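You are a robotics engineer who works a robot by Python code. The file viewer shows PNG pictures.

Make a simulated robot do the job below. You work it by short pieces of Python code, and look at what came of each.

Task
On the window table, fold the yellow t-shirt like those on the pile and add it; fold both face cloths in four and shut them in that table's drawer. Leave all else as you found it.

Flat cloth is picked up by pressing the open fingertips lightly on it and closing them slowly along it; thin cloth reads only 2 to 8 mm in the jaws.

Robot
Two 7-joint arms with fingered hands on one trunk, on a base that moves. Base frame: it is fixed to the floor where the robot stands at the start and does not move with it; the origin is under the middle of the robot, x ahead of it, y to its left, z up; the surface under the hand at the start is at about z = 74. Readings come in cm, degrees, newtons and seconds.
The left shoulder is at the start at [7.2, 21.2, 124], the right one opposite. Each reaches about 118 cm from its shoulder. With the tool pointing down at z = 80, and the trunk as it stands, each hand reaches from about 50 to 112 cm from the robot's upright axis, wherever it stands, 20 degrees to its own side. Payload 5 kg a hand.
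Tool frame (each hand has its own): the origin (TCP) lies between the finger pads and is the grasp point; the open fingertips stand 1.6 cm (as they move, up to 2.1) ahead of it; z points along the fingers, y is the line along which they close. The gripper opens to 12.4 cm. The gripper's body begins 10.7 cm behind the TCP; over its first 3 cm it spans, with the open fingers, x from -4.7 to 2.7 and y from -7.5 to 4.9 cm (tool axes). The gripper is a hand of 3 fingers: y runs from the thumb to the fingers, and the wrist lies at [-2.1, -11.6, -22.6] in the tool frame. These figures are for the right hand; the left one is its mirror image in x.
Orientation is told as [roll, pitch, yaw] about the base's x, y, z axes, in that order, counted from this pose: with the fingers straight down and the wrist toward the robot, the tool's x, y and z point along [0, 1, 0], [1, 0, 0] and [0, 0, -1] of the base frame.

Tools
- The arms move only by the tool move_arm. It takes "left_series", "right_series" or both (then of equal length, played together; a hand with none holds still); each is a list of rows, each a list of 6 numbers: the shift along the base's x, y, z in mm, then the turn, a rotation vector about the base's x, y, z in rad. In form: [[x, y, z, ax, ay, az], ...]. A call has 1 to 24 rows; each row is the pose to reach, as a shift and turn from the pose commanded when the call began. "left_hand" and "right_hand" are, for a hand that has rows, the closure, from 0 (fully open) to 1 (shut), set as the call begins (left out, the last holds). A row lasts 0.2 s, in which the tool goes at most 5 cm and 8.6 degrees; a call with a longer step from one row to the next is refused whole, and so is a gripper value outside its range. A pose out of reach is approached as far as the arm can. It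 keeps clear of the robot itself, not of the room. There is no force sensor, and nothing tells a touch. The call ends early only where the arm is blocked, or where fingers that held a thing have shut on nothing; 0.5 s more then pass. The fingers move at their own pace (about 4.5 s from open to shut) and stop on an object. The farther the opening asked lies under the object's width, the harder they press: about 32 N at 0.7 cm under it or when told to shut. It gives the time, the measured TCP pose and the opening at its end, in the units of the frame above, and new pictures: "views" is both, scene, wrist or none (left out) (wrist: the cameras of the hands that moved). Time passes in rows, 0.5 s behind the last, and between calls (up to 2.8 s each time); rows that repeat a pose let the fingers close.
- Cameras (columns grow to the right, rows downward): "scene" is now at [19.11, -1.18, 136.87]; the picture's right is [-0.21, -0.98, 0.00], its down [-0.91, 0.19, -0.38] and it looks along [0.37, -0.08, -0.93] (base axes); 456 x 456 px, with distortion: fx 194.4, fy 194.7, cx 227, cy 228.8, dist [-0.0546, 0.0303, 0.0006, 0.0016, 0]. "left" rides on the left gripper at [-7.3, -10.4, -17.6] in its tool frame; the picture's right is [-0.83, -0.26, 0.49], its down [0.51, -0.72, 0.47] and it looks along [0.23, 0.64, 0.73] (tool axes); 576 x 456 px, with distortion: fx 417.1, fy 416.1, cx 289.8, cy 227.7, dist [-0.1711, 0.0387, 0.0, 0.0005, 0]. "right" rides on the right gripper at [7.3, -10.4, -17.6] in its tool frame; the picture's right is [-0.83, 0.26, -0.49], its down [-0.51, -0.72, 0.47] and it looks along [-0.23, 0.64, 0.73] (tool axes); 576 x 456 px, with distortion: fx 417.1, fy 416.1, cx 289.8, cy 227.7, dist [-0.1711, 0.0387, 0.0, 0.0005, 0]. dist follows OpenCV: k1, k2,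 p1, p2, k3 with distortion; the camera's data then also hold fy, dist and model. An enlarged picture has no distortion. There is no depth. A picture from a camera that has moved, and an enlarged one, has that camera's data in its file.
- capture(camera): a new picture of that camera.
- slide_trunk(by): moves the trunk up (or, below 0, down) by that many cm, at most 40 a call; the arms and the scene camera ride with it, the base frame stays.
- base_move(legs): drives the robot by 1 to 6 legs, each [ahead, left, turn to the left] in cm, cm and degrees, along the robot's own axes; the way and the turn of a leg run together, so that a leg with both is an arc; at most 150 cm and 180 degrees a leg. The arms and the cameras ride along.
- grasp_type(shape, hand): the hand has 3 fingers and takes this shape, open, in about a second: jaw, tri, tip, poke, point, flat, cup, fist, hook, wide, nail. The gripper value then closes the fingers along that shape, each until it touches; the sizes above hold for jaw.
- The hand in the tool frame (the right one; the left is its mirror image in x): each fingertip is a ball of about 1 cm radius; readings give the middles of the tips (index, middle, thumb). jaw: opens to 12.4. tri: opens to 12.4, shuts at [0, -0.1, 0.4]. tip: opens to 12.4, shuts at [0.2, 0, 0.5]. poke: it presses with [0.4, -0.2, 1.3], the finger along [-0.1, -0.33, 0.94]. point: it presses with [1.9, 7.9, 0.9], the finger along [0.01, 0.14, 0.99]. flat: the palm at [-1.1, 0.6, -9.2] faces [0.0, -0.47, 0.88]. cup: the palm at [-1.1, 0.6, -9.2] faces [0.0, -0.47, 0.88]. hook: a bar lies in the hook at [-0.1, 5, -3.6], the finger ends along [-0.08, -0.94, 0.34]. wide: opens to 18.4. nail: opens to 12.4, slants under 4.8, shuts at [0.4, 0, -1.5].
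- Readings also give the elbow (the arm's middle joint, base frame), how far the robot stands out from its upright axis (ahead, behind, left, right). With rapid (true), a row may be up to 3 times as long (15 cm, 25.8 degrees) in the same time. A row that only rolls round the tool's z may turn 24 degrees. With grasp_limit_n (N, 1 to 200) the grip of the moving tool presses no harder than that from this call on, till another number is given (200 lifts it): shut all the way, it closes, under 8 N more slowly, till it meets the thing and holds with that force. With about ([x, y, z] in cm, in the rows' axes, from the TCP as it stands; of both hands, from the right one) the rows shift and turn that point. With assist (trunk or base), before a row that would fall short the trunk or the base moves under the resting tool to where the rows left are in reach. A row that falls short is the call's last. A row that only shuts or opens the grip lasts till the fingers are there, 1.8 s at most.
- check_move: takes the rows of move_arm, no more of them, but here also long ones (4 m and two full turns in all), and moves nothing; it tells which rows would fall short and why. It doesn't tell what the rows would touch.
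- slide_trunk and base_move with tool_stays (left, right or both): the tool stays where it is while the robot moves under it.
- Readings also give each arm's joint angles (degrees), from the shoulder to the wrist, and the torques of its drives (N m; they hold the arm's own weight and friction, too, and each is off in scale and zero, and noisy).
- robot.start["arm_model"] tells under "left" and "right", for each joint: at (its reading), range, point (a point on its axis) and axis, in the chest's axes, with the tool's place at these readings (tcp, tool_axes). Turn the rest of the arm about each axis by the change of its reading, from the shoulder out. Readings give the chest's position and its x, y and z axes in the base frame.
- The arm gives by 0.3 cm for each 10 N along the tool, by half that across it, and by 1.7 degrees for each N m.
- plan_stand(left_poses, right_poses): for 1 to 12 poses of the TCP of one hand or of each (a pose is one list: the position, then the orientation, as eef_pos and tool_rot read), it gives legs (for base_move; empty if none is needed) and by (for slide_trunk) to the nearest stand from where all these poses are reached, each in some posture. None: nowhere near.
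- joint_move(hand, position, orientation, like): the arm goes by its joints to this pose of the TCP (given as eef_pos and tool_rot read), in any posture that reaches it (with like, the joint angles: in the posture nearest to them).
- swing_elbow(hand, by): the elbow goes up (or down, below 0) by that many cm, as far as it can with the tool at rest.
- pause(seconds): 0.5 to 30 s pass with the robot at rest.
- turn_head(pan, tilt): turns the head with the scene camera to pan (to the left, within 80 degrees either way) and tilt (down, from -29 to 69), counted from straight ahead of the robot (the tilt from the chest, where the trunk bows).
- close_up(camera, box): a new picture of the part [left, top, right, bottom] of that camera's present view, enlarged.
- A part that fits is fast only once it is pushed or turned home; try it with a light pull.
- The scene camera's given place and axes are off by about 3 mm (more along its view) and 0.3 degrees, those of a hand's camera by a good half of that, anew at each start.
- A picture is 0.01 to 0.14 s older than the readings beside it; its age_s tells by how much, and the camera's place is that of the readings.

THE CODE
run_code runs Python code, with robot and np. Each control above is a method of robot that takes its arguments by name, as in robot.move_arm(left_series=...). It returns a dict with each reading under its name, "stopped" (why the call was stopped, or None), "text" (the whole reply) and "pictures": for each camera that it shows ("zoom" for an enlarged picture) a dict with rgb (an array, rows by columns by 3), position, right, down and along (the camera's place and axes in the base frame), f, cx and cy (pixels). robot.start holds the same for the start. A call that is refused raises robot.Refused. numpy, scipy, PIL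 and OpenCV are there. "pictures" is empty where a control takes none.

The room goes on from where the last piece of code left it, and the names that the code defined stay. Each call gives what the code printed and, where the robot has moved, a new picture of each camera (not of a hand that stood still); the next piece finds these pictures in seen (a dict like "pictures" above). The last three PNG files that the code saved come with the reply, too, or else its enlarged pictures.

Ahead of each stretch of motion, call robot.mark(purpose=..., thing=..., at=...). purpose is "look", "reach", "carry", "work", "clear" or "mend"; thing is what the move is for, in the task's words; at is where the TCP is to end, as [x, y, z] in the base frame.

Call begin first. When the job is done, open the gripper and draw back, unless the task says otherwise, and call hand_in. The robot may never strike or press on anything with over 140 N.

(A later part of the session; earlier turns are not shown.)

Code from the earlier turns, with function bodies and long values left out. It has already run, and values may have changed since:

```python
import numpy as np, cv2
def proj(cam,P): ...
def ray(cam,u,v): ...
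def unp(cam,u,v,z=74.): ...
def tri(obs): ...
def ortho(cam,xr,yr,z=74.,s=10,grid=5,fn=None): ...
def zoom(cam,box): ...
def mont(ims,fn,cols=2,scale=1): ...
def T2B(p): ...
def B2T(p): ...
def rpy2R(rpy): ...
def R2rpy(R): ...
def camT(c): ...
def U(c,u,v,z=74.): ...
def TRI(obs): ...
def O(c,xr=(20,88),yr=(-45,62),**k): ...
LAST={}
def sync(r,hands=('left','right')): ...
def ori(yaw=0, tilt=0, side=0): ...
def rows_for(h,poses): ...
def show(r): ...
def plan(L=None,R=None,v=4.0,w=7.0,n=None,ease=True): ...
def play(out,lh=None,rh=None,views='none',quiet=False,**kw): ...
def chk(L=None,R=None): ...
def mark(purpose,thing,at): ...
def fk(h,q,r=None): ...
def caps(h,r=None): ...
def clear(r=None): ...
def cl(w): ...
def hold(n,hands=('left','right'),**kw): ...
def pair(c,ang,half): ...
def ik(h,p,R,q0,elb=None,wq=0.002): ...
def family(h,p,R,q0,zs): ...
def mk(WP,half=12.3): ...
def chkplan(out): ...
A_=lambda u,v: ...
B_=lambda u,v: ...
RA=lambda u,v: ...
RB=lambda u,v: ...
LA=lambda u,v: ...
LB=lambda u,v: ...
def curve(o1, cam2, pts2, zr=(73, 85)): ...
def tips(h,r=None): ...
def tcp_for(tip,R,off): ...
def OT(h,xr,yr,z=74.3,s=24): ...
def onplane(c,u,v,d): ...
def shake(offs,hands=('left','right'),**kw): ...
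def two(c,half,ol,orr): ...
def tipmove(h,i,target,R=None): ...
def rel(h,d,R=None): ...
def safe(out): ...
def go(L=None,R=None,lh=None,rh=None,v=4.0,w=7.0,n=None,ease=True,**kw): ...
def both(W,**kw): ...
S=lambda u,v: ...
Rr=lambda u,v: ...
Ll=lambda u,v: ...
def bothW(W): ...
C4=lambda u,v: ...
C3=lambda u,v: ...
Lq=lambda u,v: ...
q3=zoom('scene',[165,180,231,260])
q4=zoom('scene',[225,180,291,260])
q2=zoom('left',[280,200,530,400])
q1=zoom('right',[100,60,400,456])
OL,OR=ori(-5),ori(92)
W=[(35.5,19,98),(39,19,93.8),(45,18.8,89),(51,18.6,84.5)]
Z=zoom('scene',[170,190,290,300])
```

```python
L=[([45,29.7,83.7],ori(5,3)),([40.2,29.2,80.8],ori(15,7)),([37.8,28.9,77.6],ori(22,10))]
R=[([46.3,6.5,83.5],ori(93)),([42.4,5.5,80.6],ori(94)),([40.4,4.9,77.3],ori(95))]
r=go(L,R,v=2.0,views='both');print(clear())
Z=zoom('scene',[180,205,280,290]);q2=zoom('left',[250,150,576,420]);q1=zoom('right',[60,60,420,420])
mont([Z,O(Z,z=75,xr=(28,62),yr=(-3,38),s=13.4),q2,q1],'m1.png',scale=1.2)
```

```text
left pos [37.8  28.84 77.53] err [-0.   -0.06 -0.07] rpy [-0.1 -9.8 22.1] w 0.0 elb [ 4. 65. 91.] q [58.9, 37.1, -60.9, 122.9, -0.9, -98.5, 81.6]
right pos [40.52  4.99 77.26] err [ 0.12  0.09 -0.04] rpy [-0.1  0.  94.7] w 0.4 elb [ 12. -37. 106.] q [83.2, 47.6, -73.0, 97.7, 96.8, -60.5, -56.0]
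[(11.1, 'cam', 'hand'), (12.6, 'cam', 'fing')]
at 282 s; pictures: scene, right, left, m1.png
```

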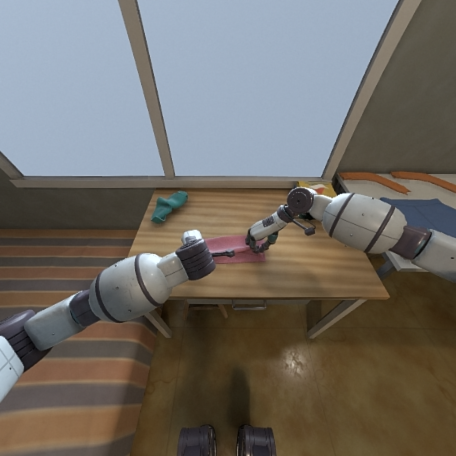

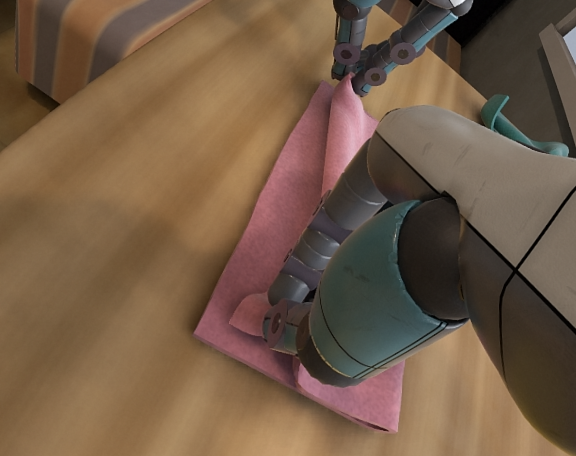

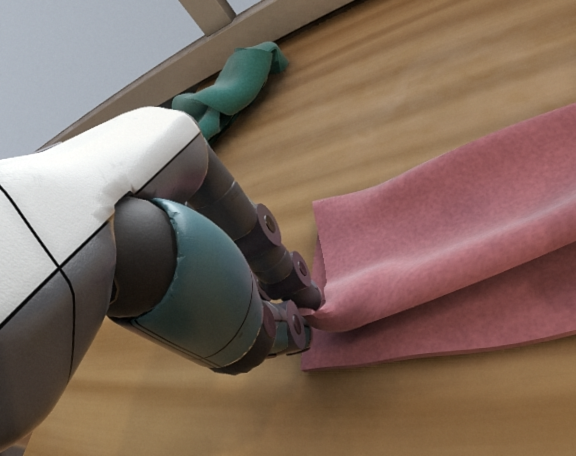

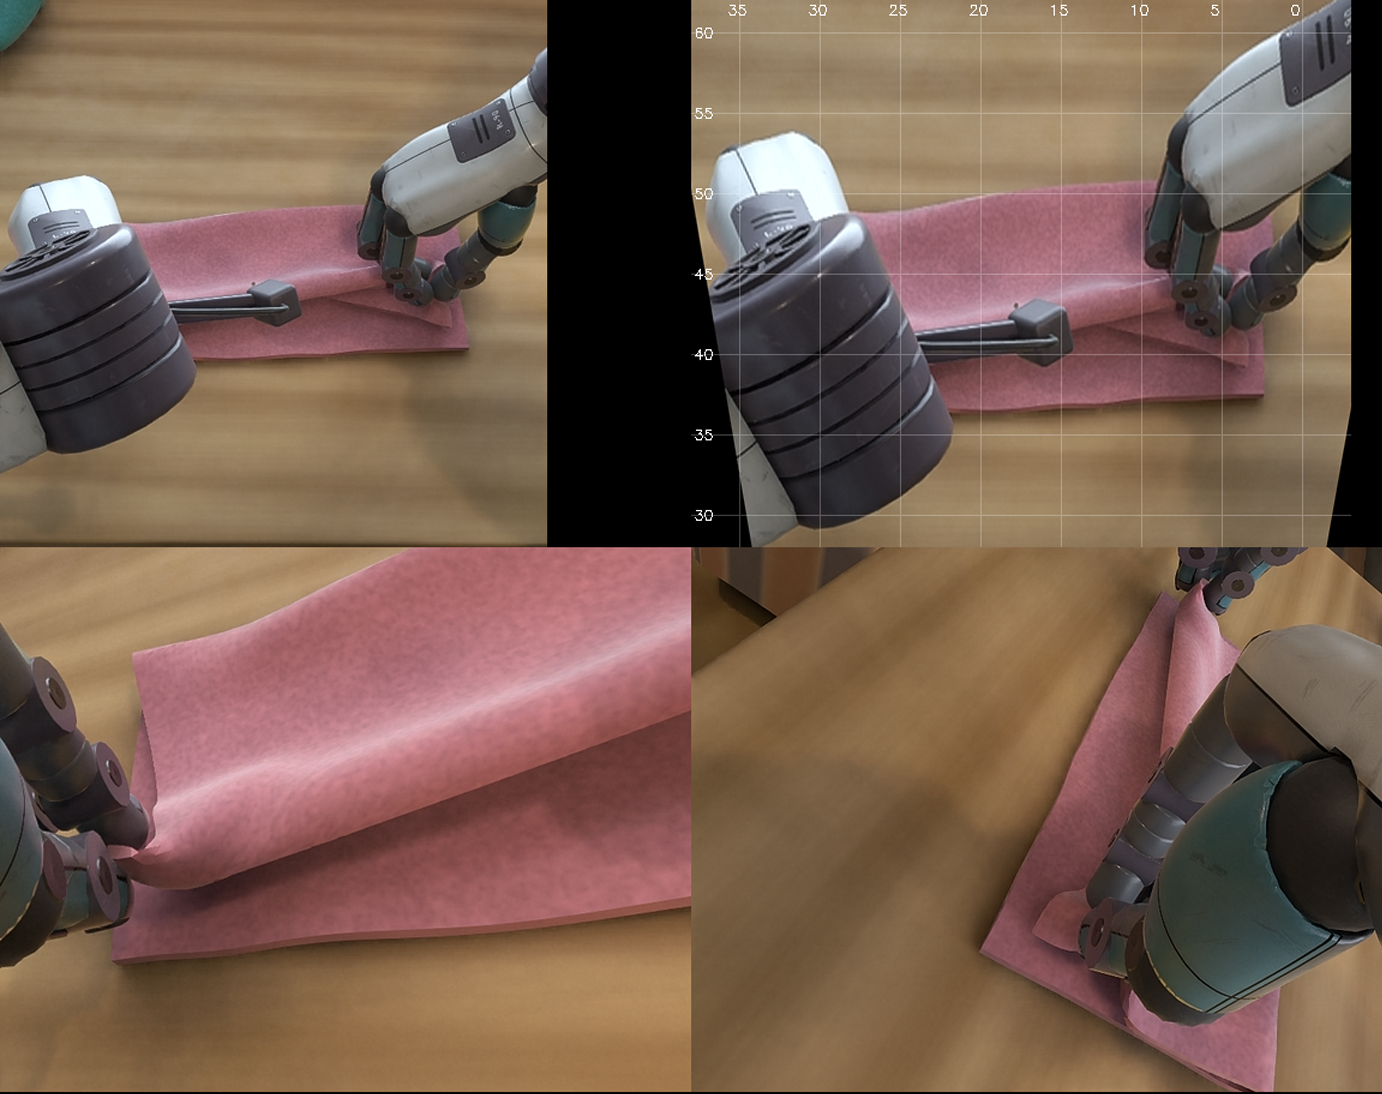

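```python
for y,t in [(10,-20),(0,-25),(-10,-30)]:
    chk(L=[([37.5,28.9,80.5],ori(y,t))]);
family('left',[37.5,28.9,80.5],ori(5,-35),LAST['left_joint angles'],[95,105,115,125])
```

```text
every row is in reach
left fingertips at the last pose, as now bent (base frame): [[45.3, 13.6, 79.7], [45.1, 16.2, 80.3], [44.1, 15.0, 80.4]]
every row is in reach
left fingertips at the last pose, as now bent (base frame): [[45.0, 13.6, 79.6], [45.3, 16.2, 80.3], [44.1, 15.2, 80.5]]
every row is in reach
left fingertips at the last pose, as now bent (base frame): [[44.8, 13.7, 79.6], [45.6, 16.1, 80.4], [44.3, 15.4, 80.6]]
95 q [  69.   34.  -49.  105.   52. -106.   55.] elb [11. 63. 95.] e 0.00
105 q [ 85.  41. -71. 105.  65. -92.  64.] elb [ 15.  67. 105.] e 0.00
115 q [103.  43. -95. 105.  75. -78.  69.] elb [ 18.  68. 115.] e 0.00
125 q [ 121.   39. -118.  105.   84.  -64.   72.] elb [ 21.  66. 125.] e 0.00
at 282 s; pictures: scene
```

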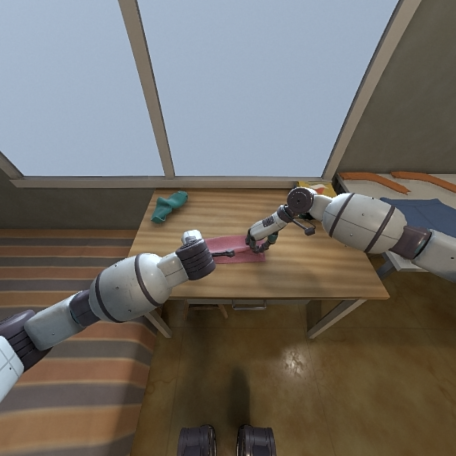

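```python
r=go(L=[([38.5,28.7,80.3],ori(0,-38))],R=[([41,5.2,79],ori(95,0,-15))],v=2,views='both');print(clear())
Z=zoom('scene',[180,205,280,290]);q2=zoom('left',[250,100,576,420]);q1=zoom('right',[60,60,420,420])
mont([Z,O(Z,z=75,xr=(28,62),yr=(-3,38),s=13.4),q2,q1],'m1.png',scale=1.2)
```

```text
left pos [38.57 28.69 80.27] err [ 0.07 -0.01 -0.03] rpy [ 0.2 37.9  0.1] w 0.0 elb [13. 62. 97.] q [73.5, 33.4, -53.3, 100.3, 56.6, -104.0, 50.8]
right pos [41.09  5.31 78.96] err [ 0.09  0.11 -0.04] rpy [-14.8   0.1  95.2] w 0.39 elb [  9. -39. 106.] q [81.2, 52.0, -72.0, 106.9, 85.6, -50.4, -55.0]
[(12.2, 'cam', 'hand'), (13.7, 'cam', 'fing')]
at 284 s; pictures: scene, right, left, m1.png
```

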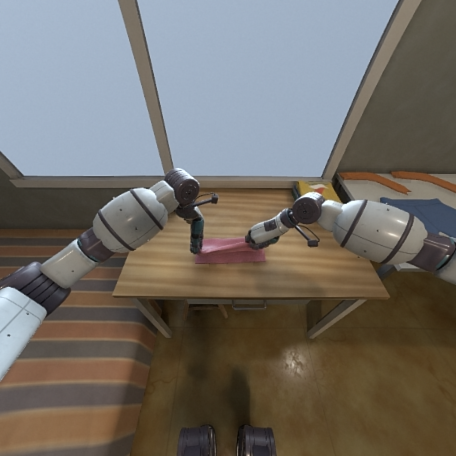

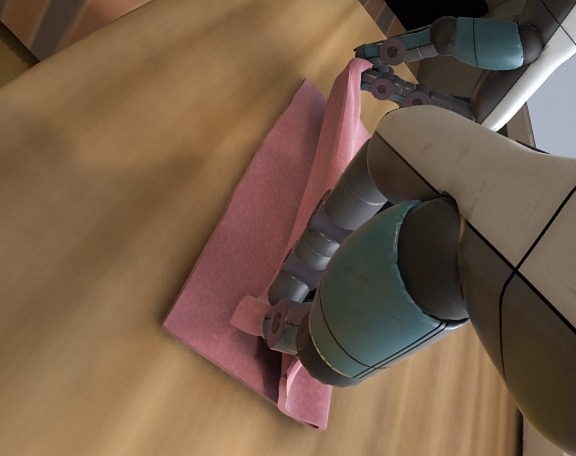

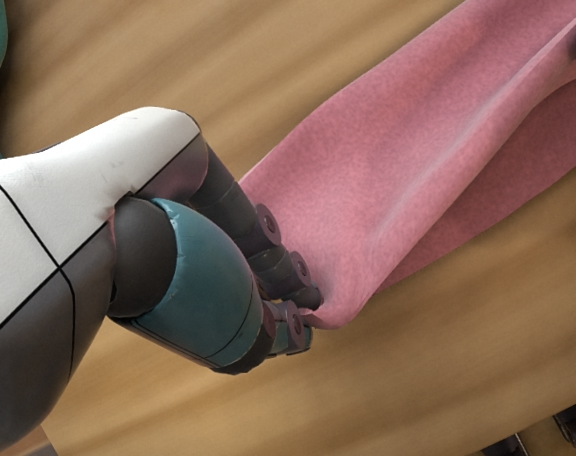

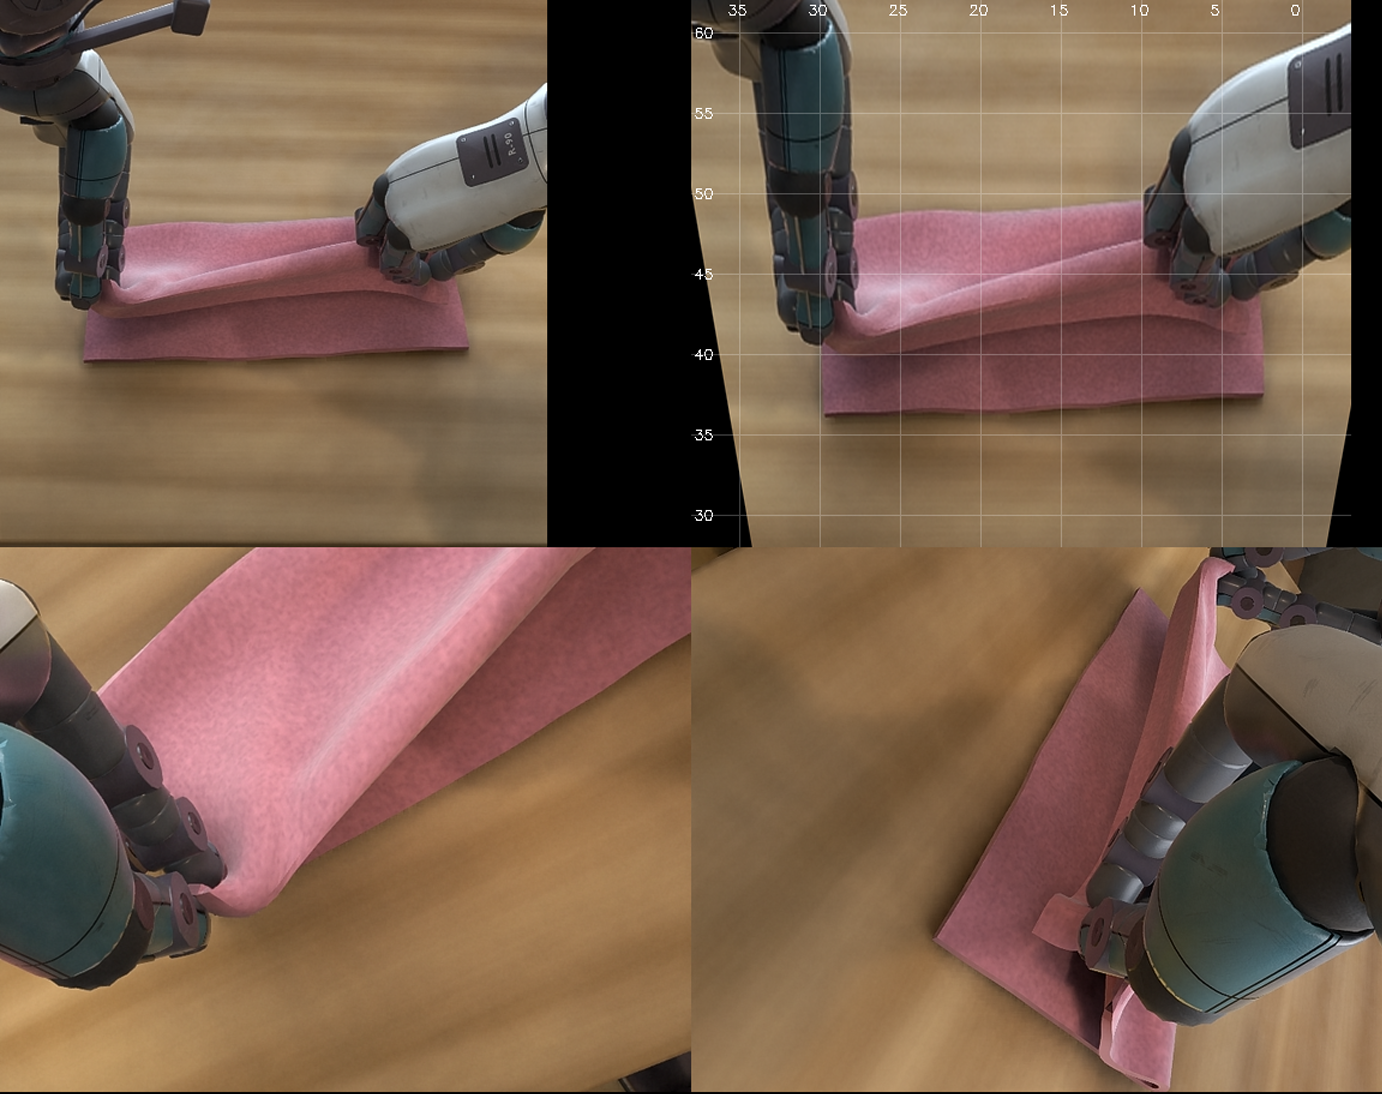

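```python
r=go(L=[([44.5,28.2,83.3],ori(0,-38))],R=[([47,6.2,82.8],ori(100,0,-22))],v=1.8,views='both');print(clear())
Z=zoom('scene',[180,205,280,290]);q2=zoom('left',[250,60,576,420]);q1=zoom('right',[60,30,420,456])
mont([Z,O(Z,z=74.6,xr=(28,62),yr=(-3,38),s=13.4),q2,q1],'m1.png',scale=1.2)
```

```text
left pos [44.58 28.27 83.26] err [ 0.08  0.07 -0.04] rpy [ 0.3 38.   0.3] w 0.0 elb [17. 59. 99.] q [79.0, 29.3, -52.8, 91.0, 57.2, -105.0, 46.3]
right pos [47.1   6.29 82.76] err [ 0.1   0.09 -0.04] rpy [-22.2   0.1 100. ] w 0.0 elb [ 12. -38. 107.] q [84.5, 49.1, -70.4, 102.0, 88.8, -50.6, -65.2]
[(11.2, 'cam', 'hand'), (12.7, 'cam', 'fing')]
at 287 s; pictures: scene, right, left, m1.png
```

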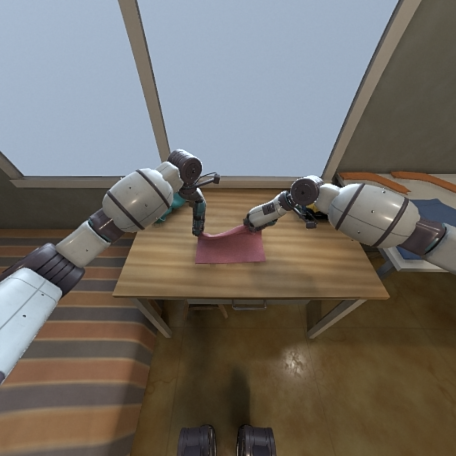

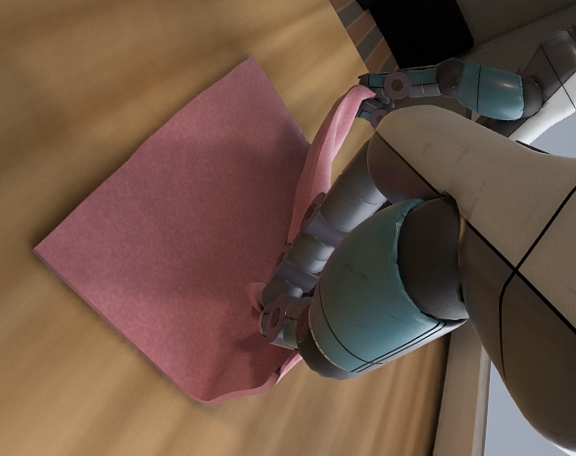

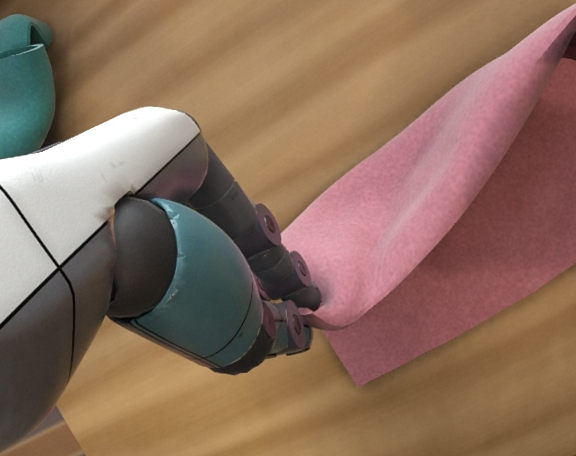

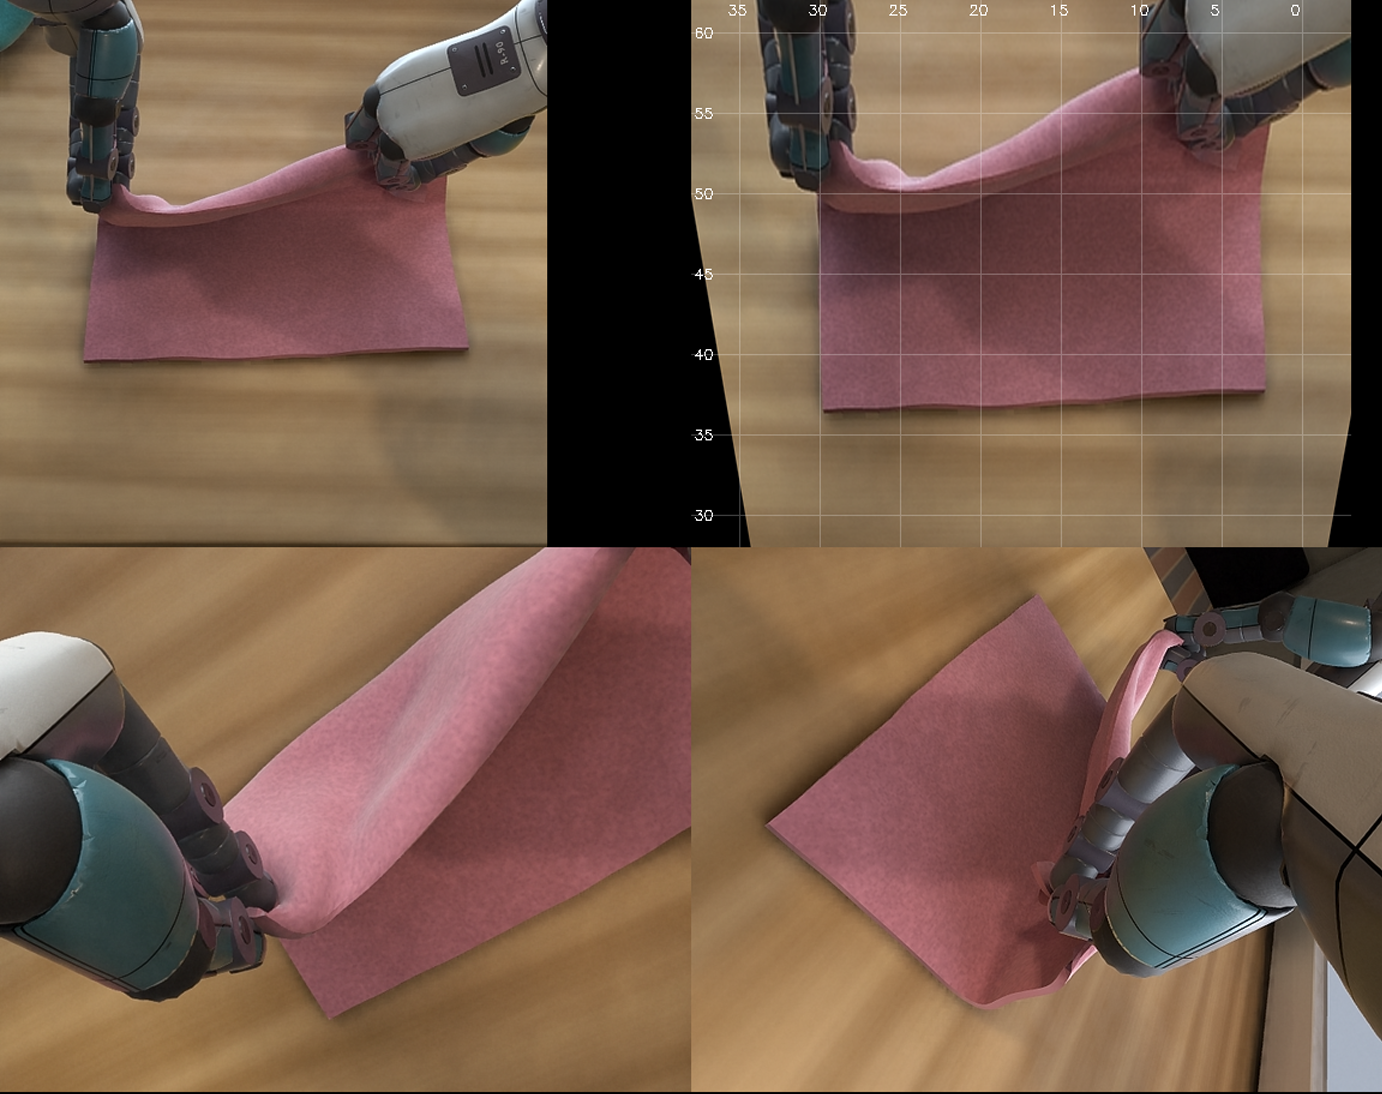

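```python
print(LAST['right_fingertips'],U(q1,(980-691)/1.2,(1005-547)/1.2,74.5))
r=go(L=[([41.3,28.3,81.2],ori(0,-42)),([39.2,28.5,78.6],ori(0,-45))],R=[([43.6,5.8,81],None),([41.6,5.3,78.3],None)],v=1.6,views='both');print(clear(),r['right_fingertips'])
Z=zoom('scene',[180,205,280,290]);q2=zoom('left',[250,60,576,420]);q1=zoom('right',[60,30,420,456])
mont([Z,O(Z,z=75,xr=(28,62),yr=(-3,38),s=13.4),q2,q1],'m1.png',scale=1.2)
```

```text
[[0.37, 0.92, 0.48], [-1.56, 0.73, 0.43], [0.15, -0.79, 0.22]] [50.7   3.38 74.5 ]
left pos [39.21 28.47 78.54] err [ 0.01 -0.03 -0.06] rpy [-0.2 44.9  0. ] w 0.0 elb [15. 61. 98.] q [76.3, 31.8, -57.0, 92.5, 62.5, -103.7, 49.0]
right pos [41.67  5.33 78.3 ] err [0.07 0.03 0.  ] rpy [-22.2   0.1 100. ] w 0.0 elb [  8. -40. 106.] q [79.1, 53.0, -71.6, 107.7, 84.5, -45.9, -63.6]
[(12.5, 'cam', 'hand'), (14.0, 'cam', 'fing')] [[0.73, 0.68, 0.4], [-1.58, 0.68, 0.37], [0.24, -0.63, 0.22]]
at 289 s; pictures: scene, right, left, m1.png
```

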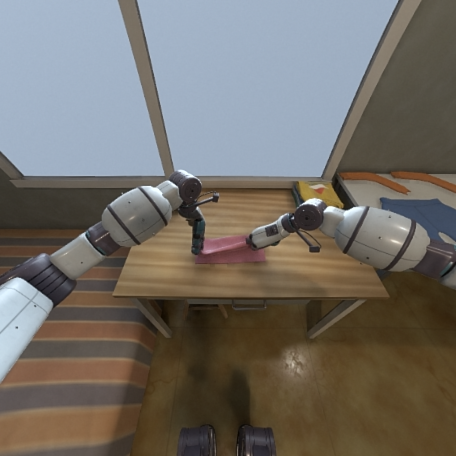

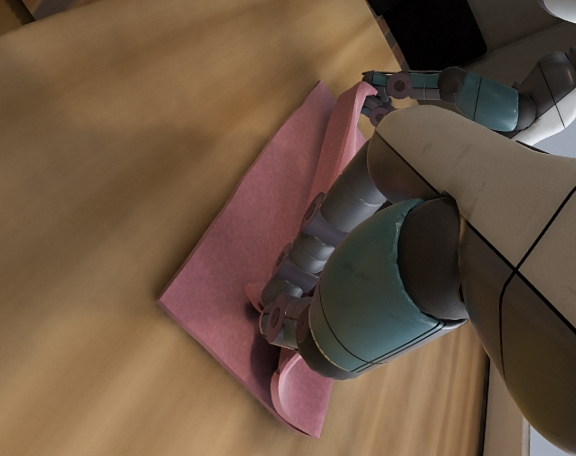

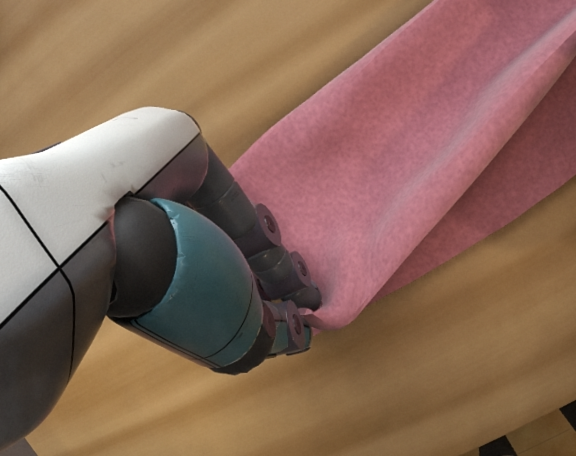

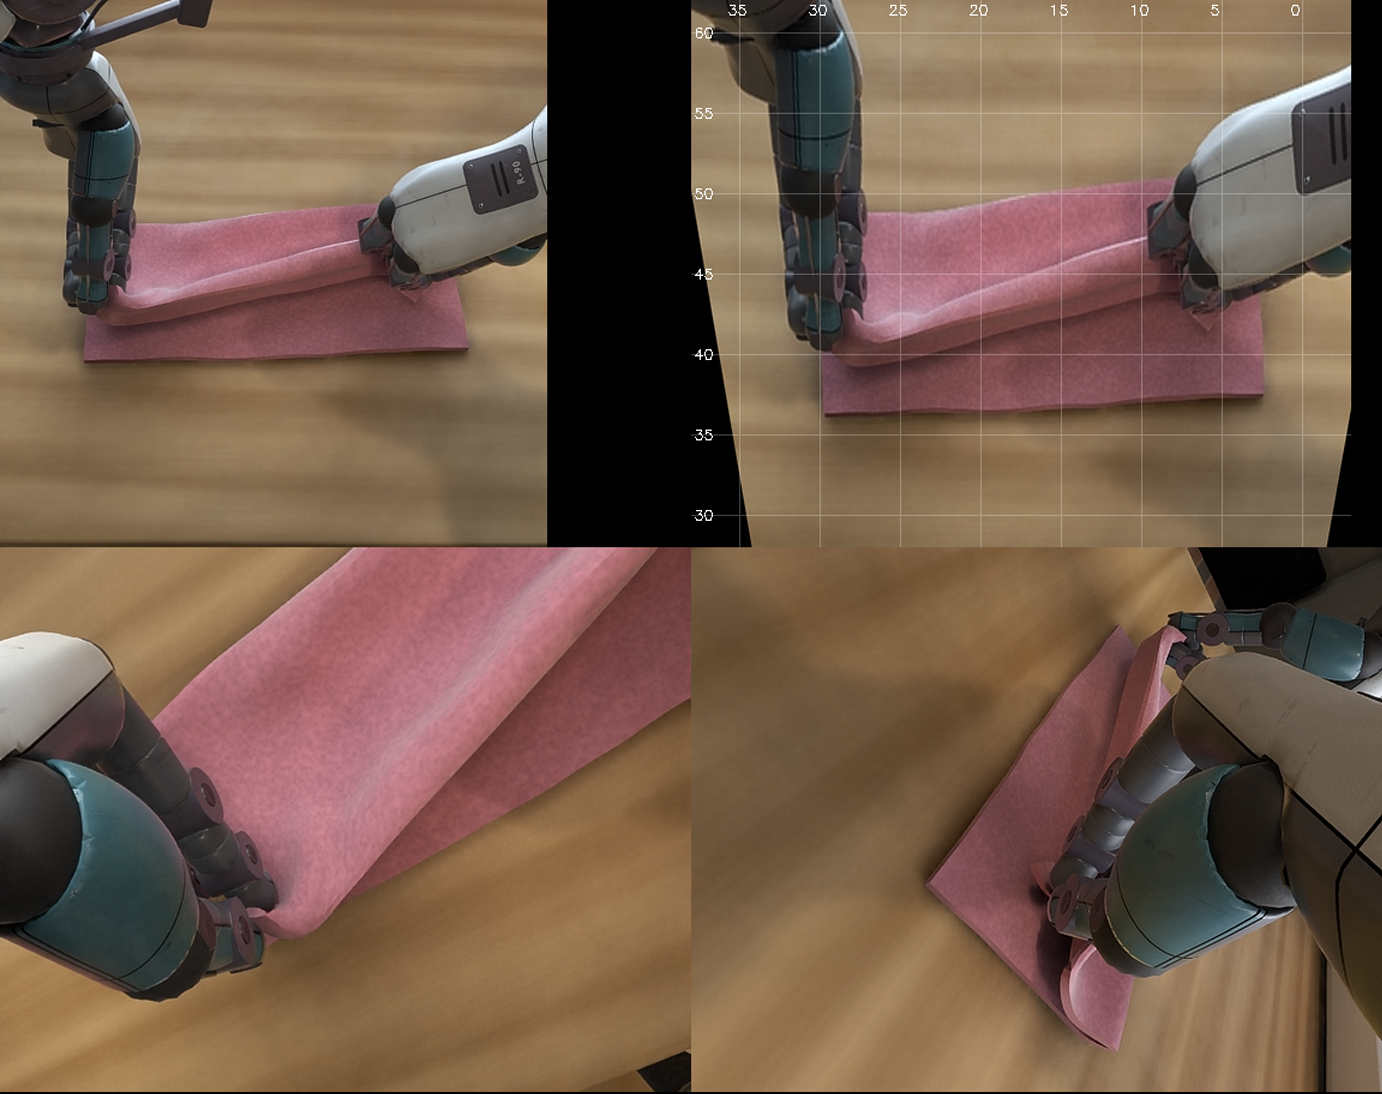

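```python
mark('clear','pink face cloth',[42,32,86])
r=hold(4,lh=cl(2.6),rh=cl(2.6),quiet=True)
r=go(L=[([39,30.5,81],ori(0,-35)),([41,33,87],ori(-40,-10))],R=[([41,3.5,81],ori(100,0,-18)),([42,0,87],ori(85))],v=3,views='both')
Z=zoom('scene',[180,205,280,290]);q2=zoom('left',[200,60,576,456]);q1=zoom('right',[60,30,420,456])
mont([Z,O(Z,z=75,xr=(28,62),yr=(-3,38),s=13.4),q2,q1],'m1.png',scale=1.2)
```

```text
left pos [41.06 33.01 86.97] err [ 0.06  0.01 -0.03] rpy [  0.1  10.2 -39.9] w 2.6 elb [  8.  72. 102.] q [74.3, 48.1, -52.3, 114.0, 59.9, -77.2, 13.4]
right pos [42.08 -0.   86.92] err [ 0.08 -0.   -0.08] rpy [-0.3  0.2 85.1] w 2.44 elb [ 10. -41. 110.] q [87.9, 54.5, -69.0, 103.0, 98.3, -62.6, -45.6]
at 294 s; pictures: scene, right, left, m1.png
```

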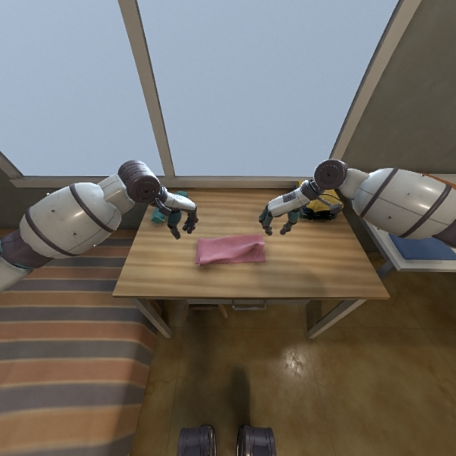

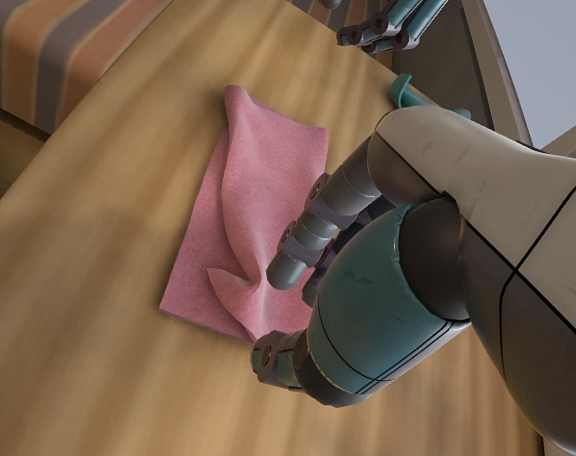

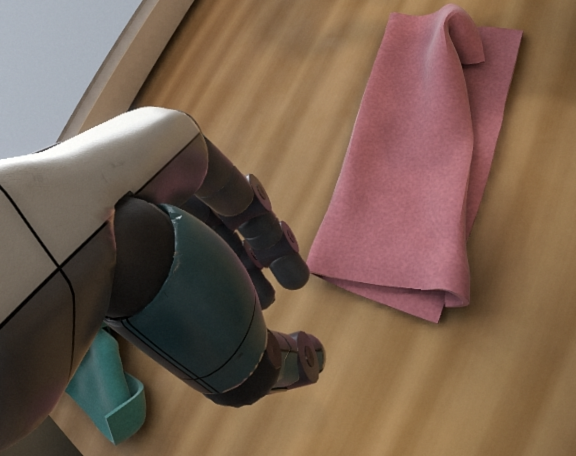

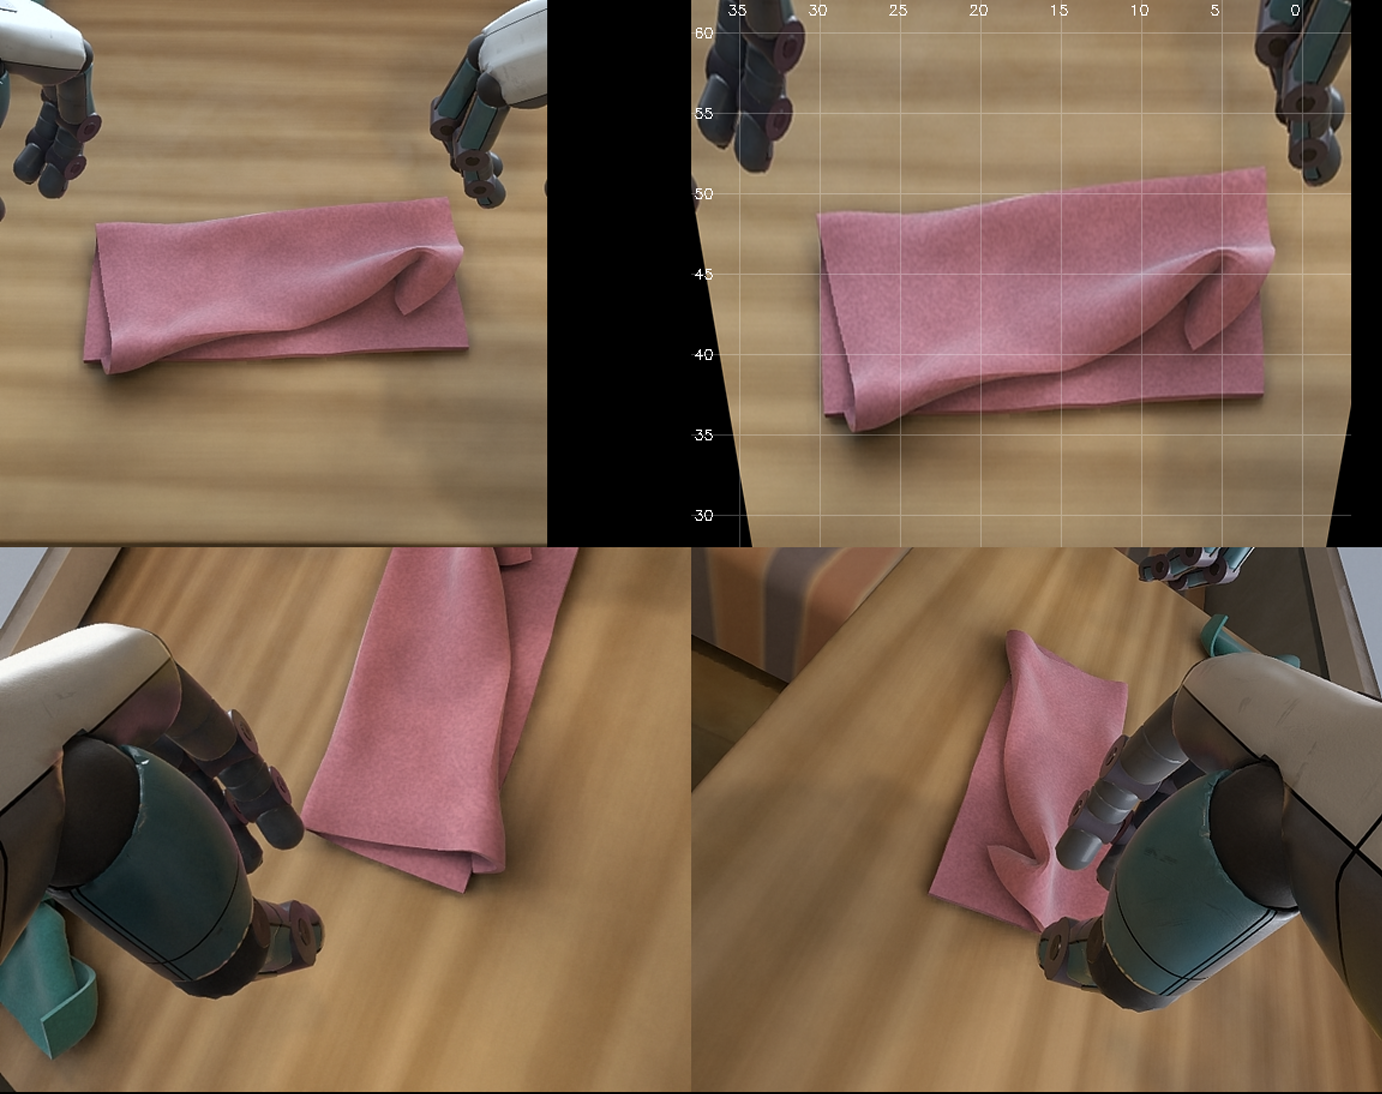

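```python
mark('mend','pink face cloth',[37.5,27.4,75.4])
r=go(L=[([33,29,81],ori(-80)),([31.8,26.6,76.1],ori(-90))],R=[([40,3,83],ori(88)),([38.7,4.6,79],ori(90))],lh=cl(2.0),rh=cl(2.0),v=3,quiet=True)
r=go(L=[([41.2,26.6,76.0],None)],v=1.4,quiet=True)
r=go(L=[([37.5,27.4,77.6],None)],v=1.6,views='both');print(tips('left'),tips('right'))
Z=zoom('scene',[180,205,280,290])
mont([OT('left',(30,50),(16,36),s=24),OT('right',(30,50),(-4,16),s=24),Z],'o1.png',cols=3)
```

```text
left pos [37.51 27.42 77.56] err [ 0.01  0.02 -0.04] rpy [  0.1   0.1 -89.9] w 2.01 elb [ 8. 70. 99.] q [69.6, 44.4, -56.4, 104.0, 84.0, -67.2, -46.2]
right pos [38.72  4.63 78.93] err [ 0.02  0.03 -0.07] rpy [-0.  -0.1 89.9] w 1.9 elb [ 11. -39. 107.] q [83.6, 50.9, -73.6, 103.2, 94.5, -57.5, -48.3]
[[36.77 25.46 77.08]
 [39.07 25.53 77.09]
 [37.49 29.53 77.11]] [[37.86  6.67 78.44]
 [40.22  6.58 78.37]
 [38.76  2.5  78.6 ]]
at 300 s; pictures: scene, right, left, o1.png
```

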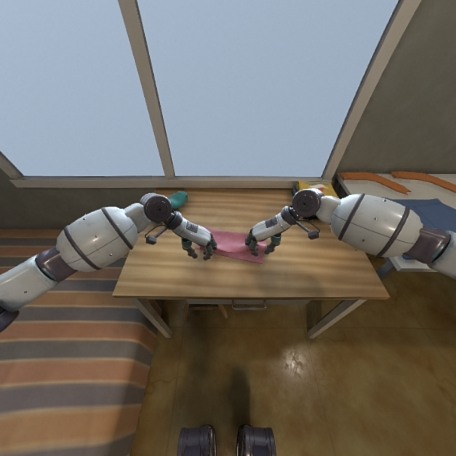

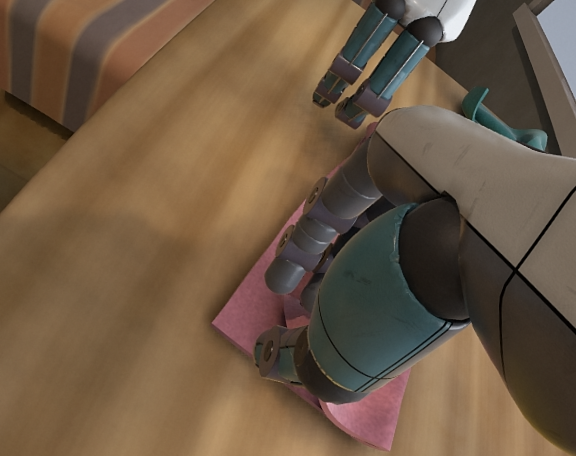

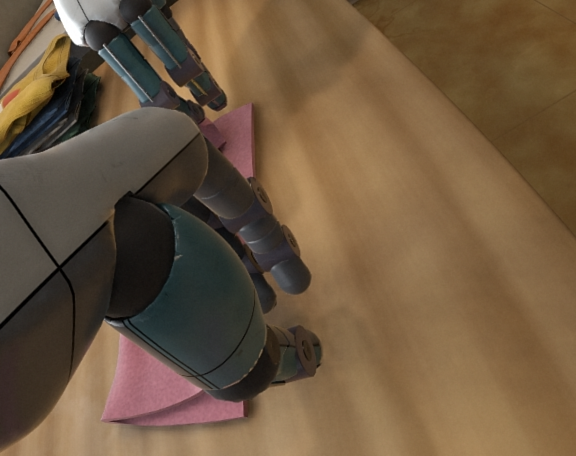

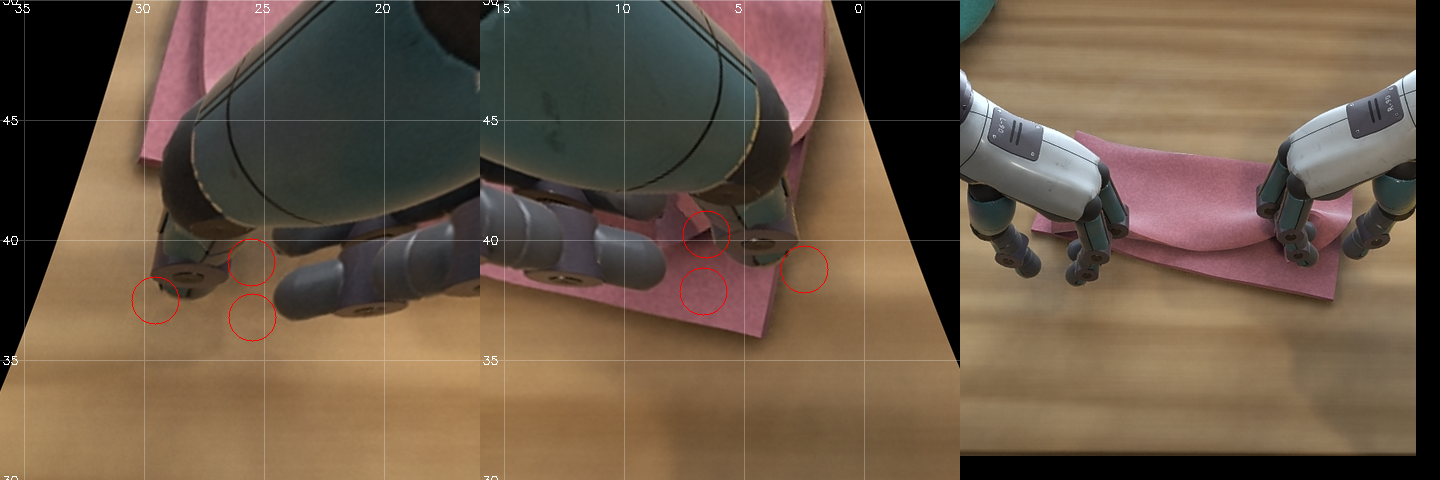

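```python
q3=zoom('scene',[185,220,235,270]);q2=zoom('left',[80,310,290,456])
mont([q3,q2,O(q3,z=74.4,xr=(36,60),yr=(12,36),s=19)],'m1.png',scale=1.3)
```

```text
at 300 s; pictures: m1.png
```

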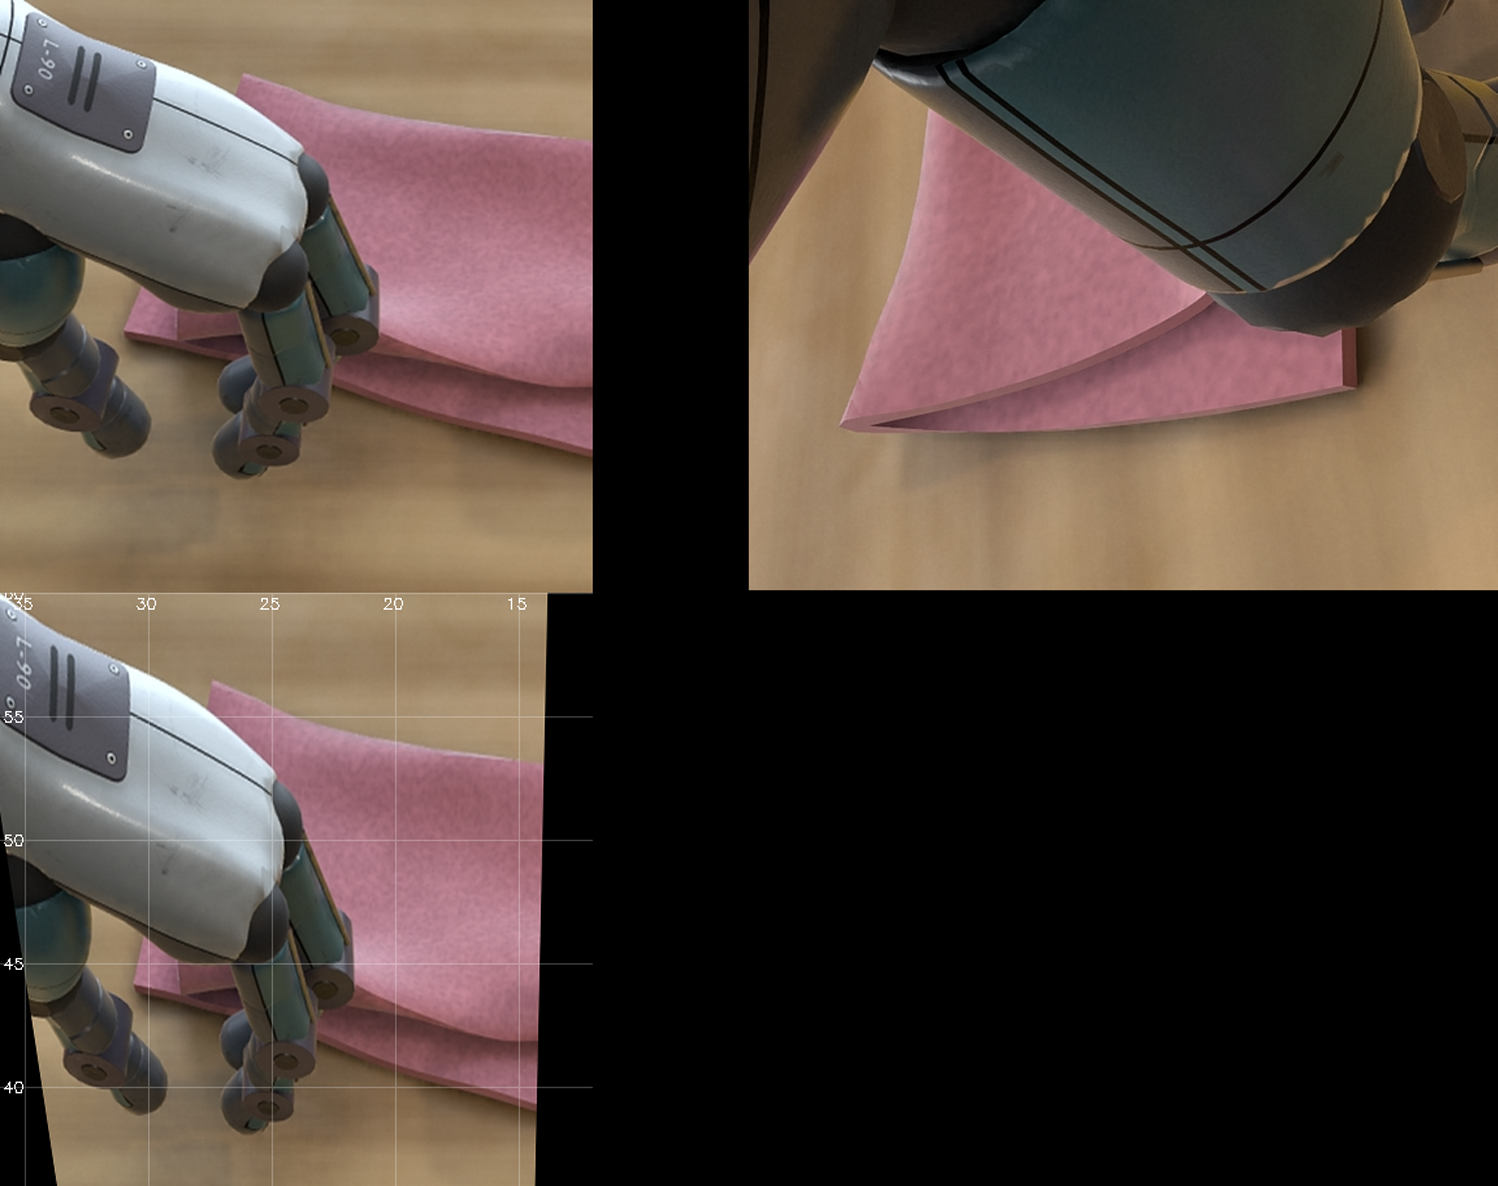

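```python
r=go(L=[([41,29,81],ori(-100))],R=[([40.5,1,83],ori(80))],v=2.5,views='both')
q3=zoom('scene',[222,222,272,272]);q4=zoom('scene',[185,220,235,270]);q1=zoom('right',[150,150,400,400]);q2=zoom('left',[150,0,400,260])
mont([q4,q3,q2,q1],'m1.png',scale=1.3)
Z=zoom('scene',[180,205,280,290]);O(Z,z=75,xr=(30,60),yr=(-3,36),s=20,fn='o1.png');
```

```text
left pos [41.   29.   80.91] err [-0.    0.   -0.09] rpy [  0.1  -0.2 -99.9] w 2.01 elb [ 11.  68. 101.] q [75.3, 42.1, -56.3, 96.9, 92.0, -75.3, -58.7]
right pos [40.5   1.03 82.87] err [ 0.    0.03 -0.13] rpy [ 0.   0.  79.9] w 1.9 elb [  9. -41. 109.] q [84.8, 55.2, -71.2, 105.3, 93.1, -56.3, -39.3]
at 302 s; pictures: scene, right, left, m1.png, o1.png
```

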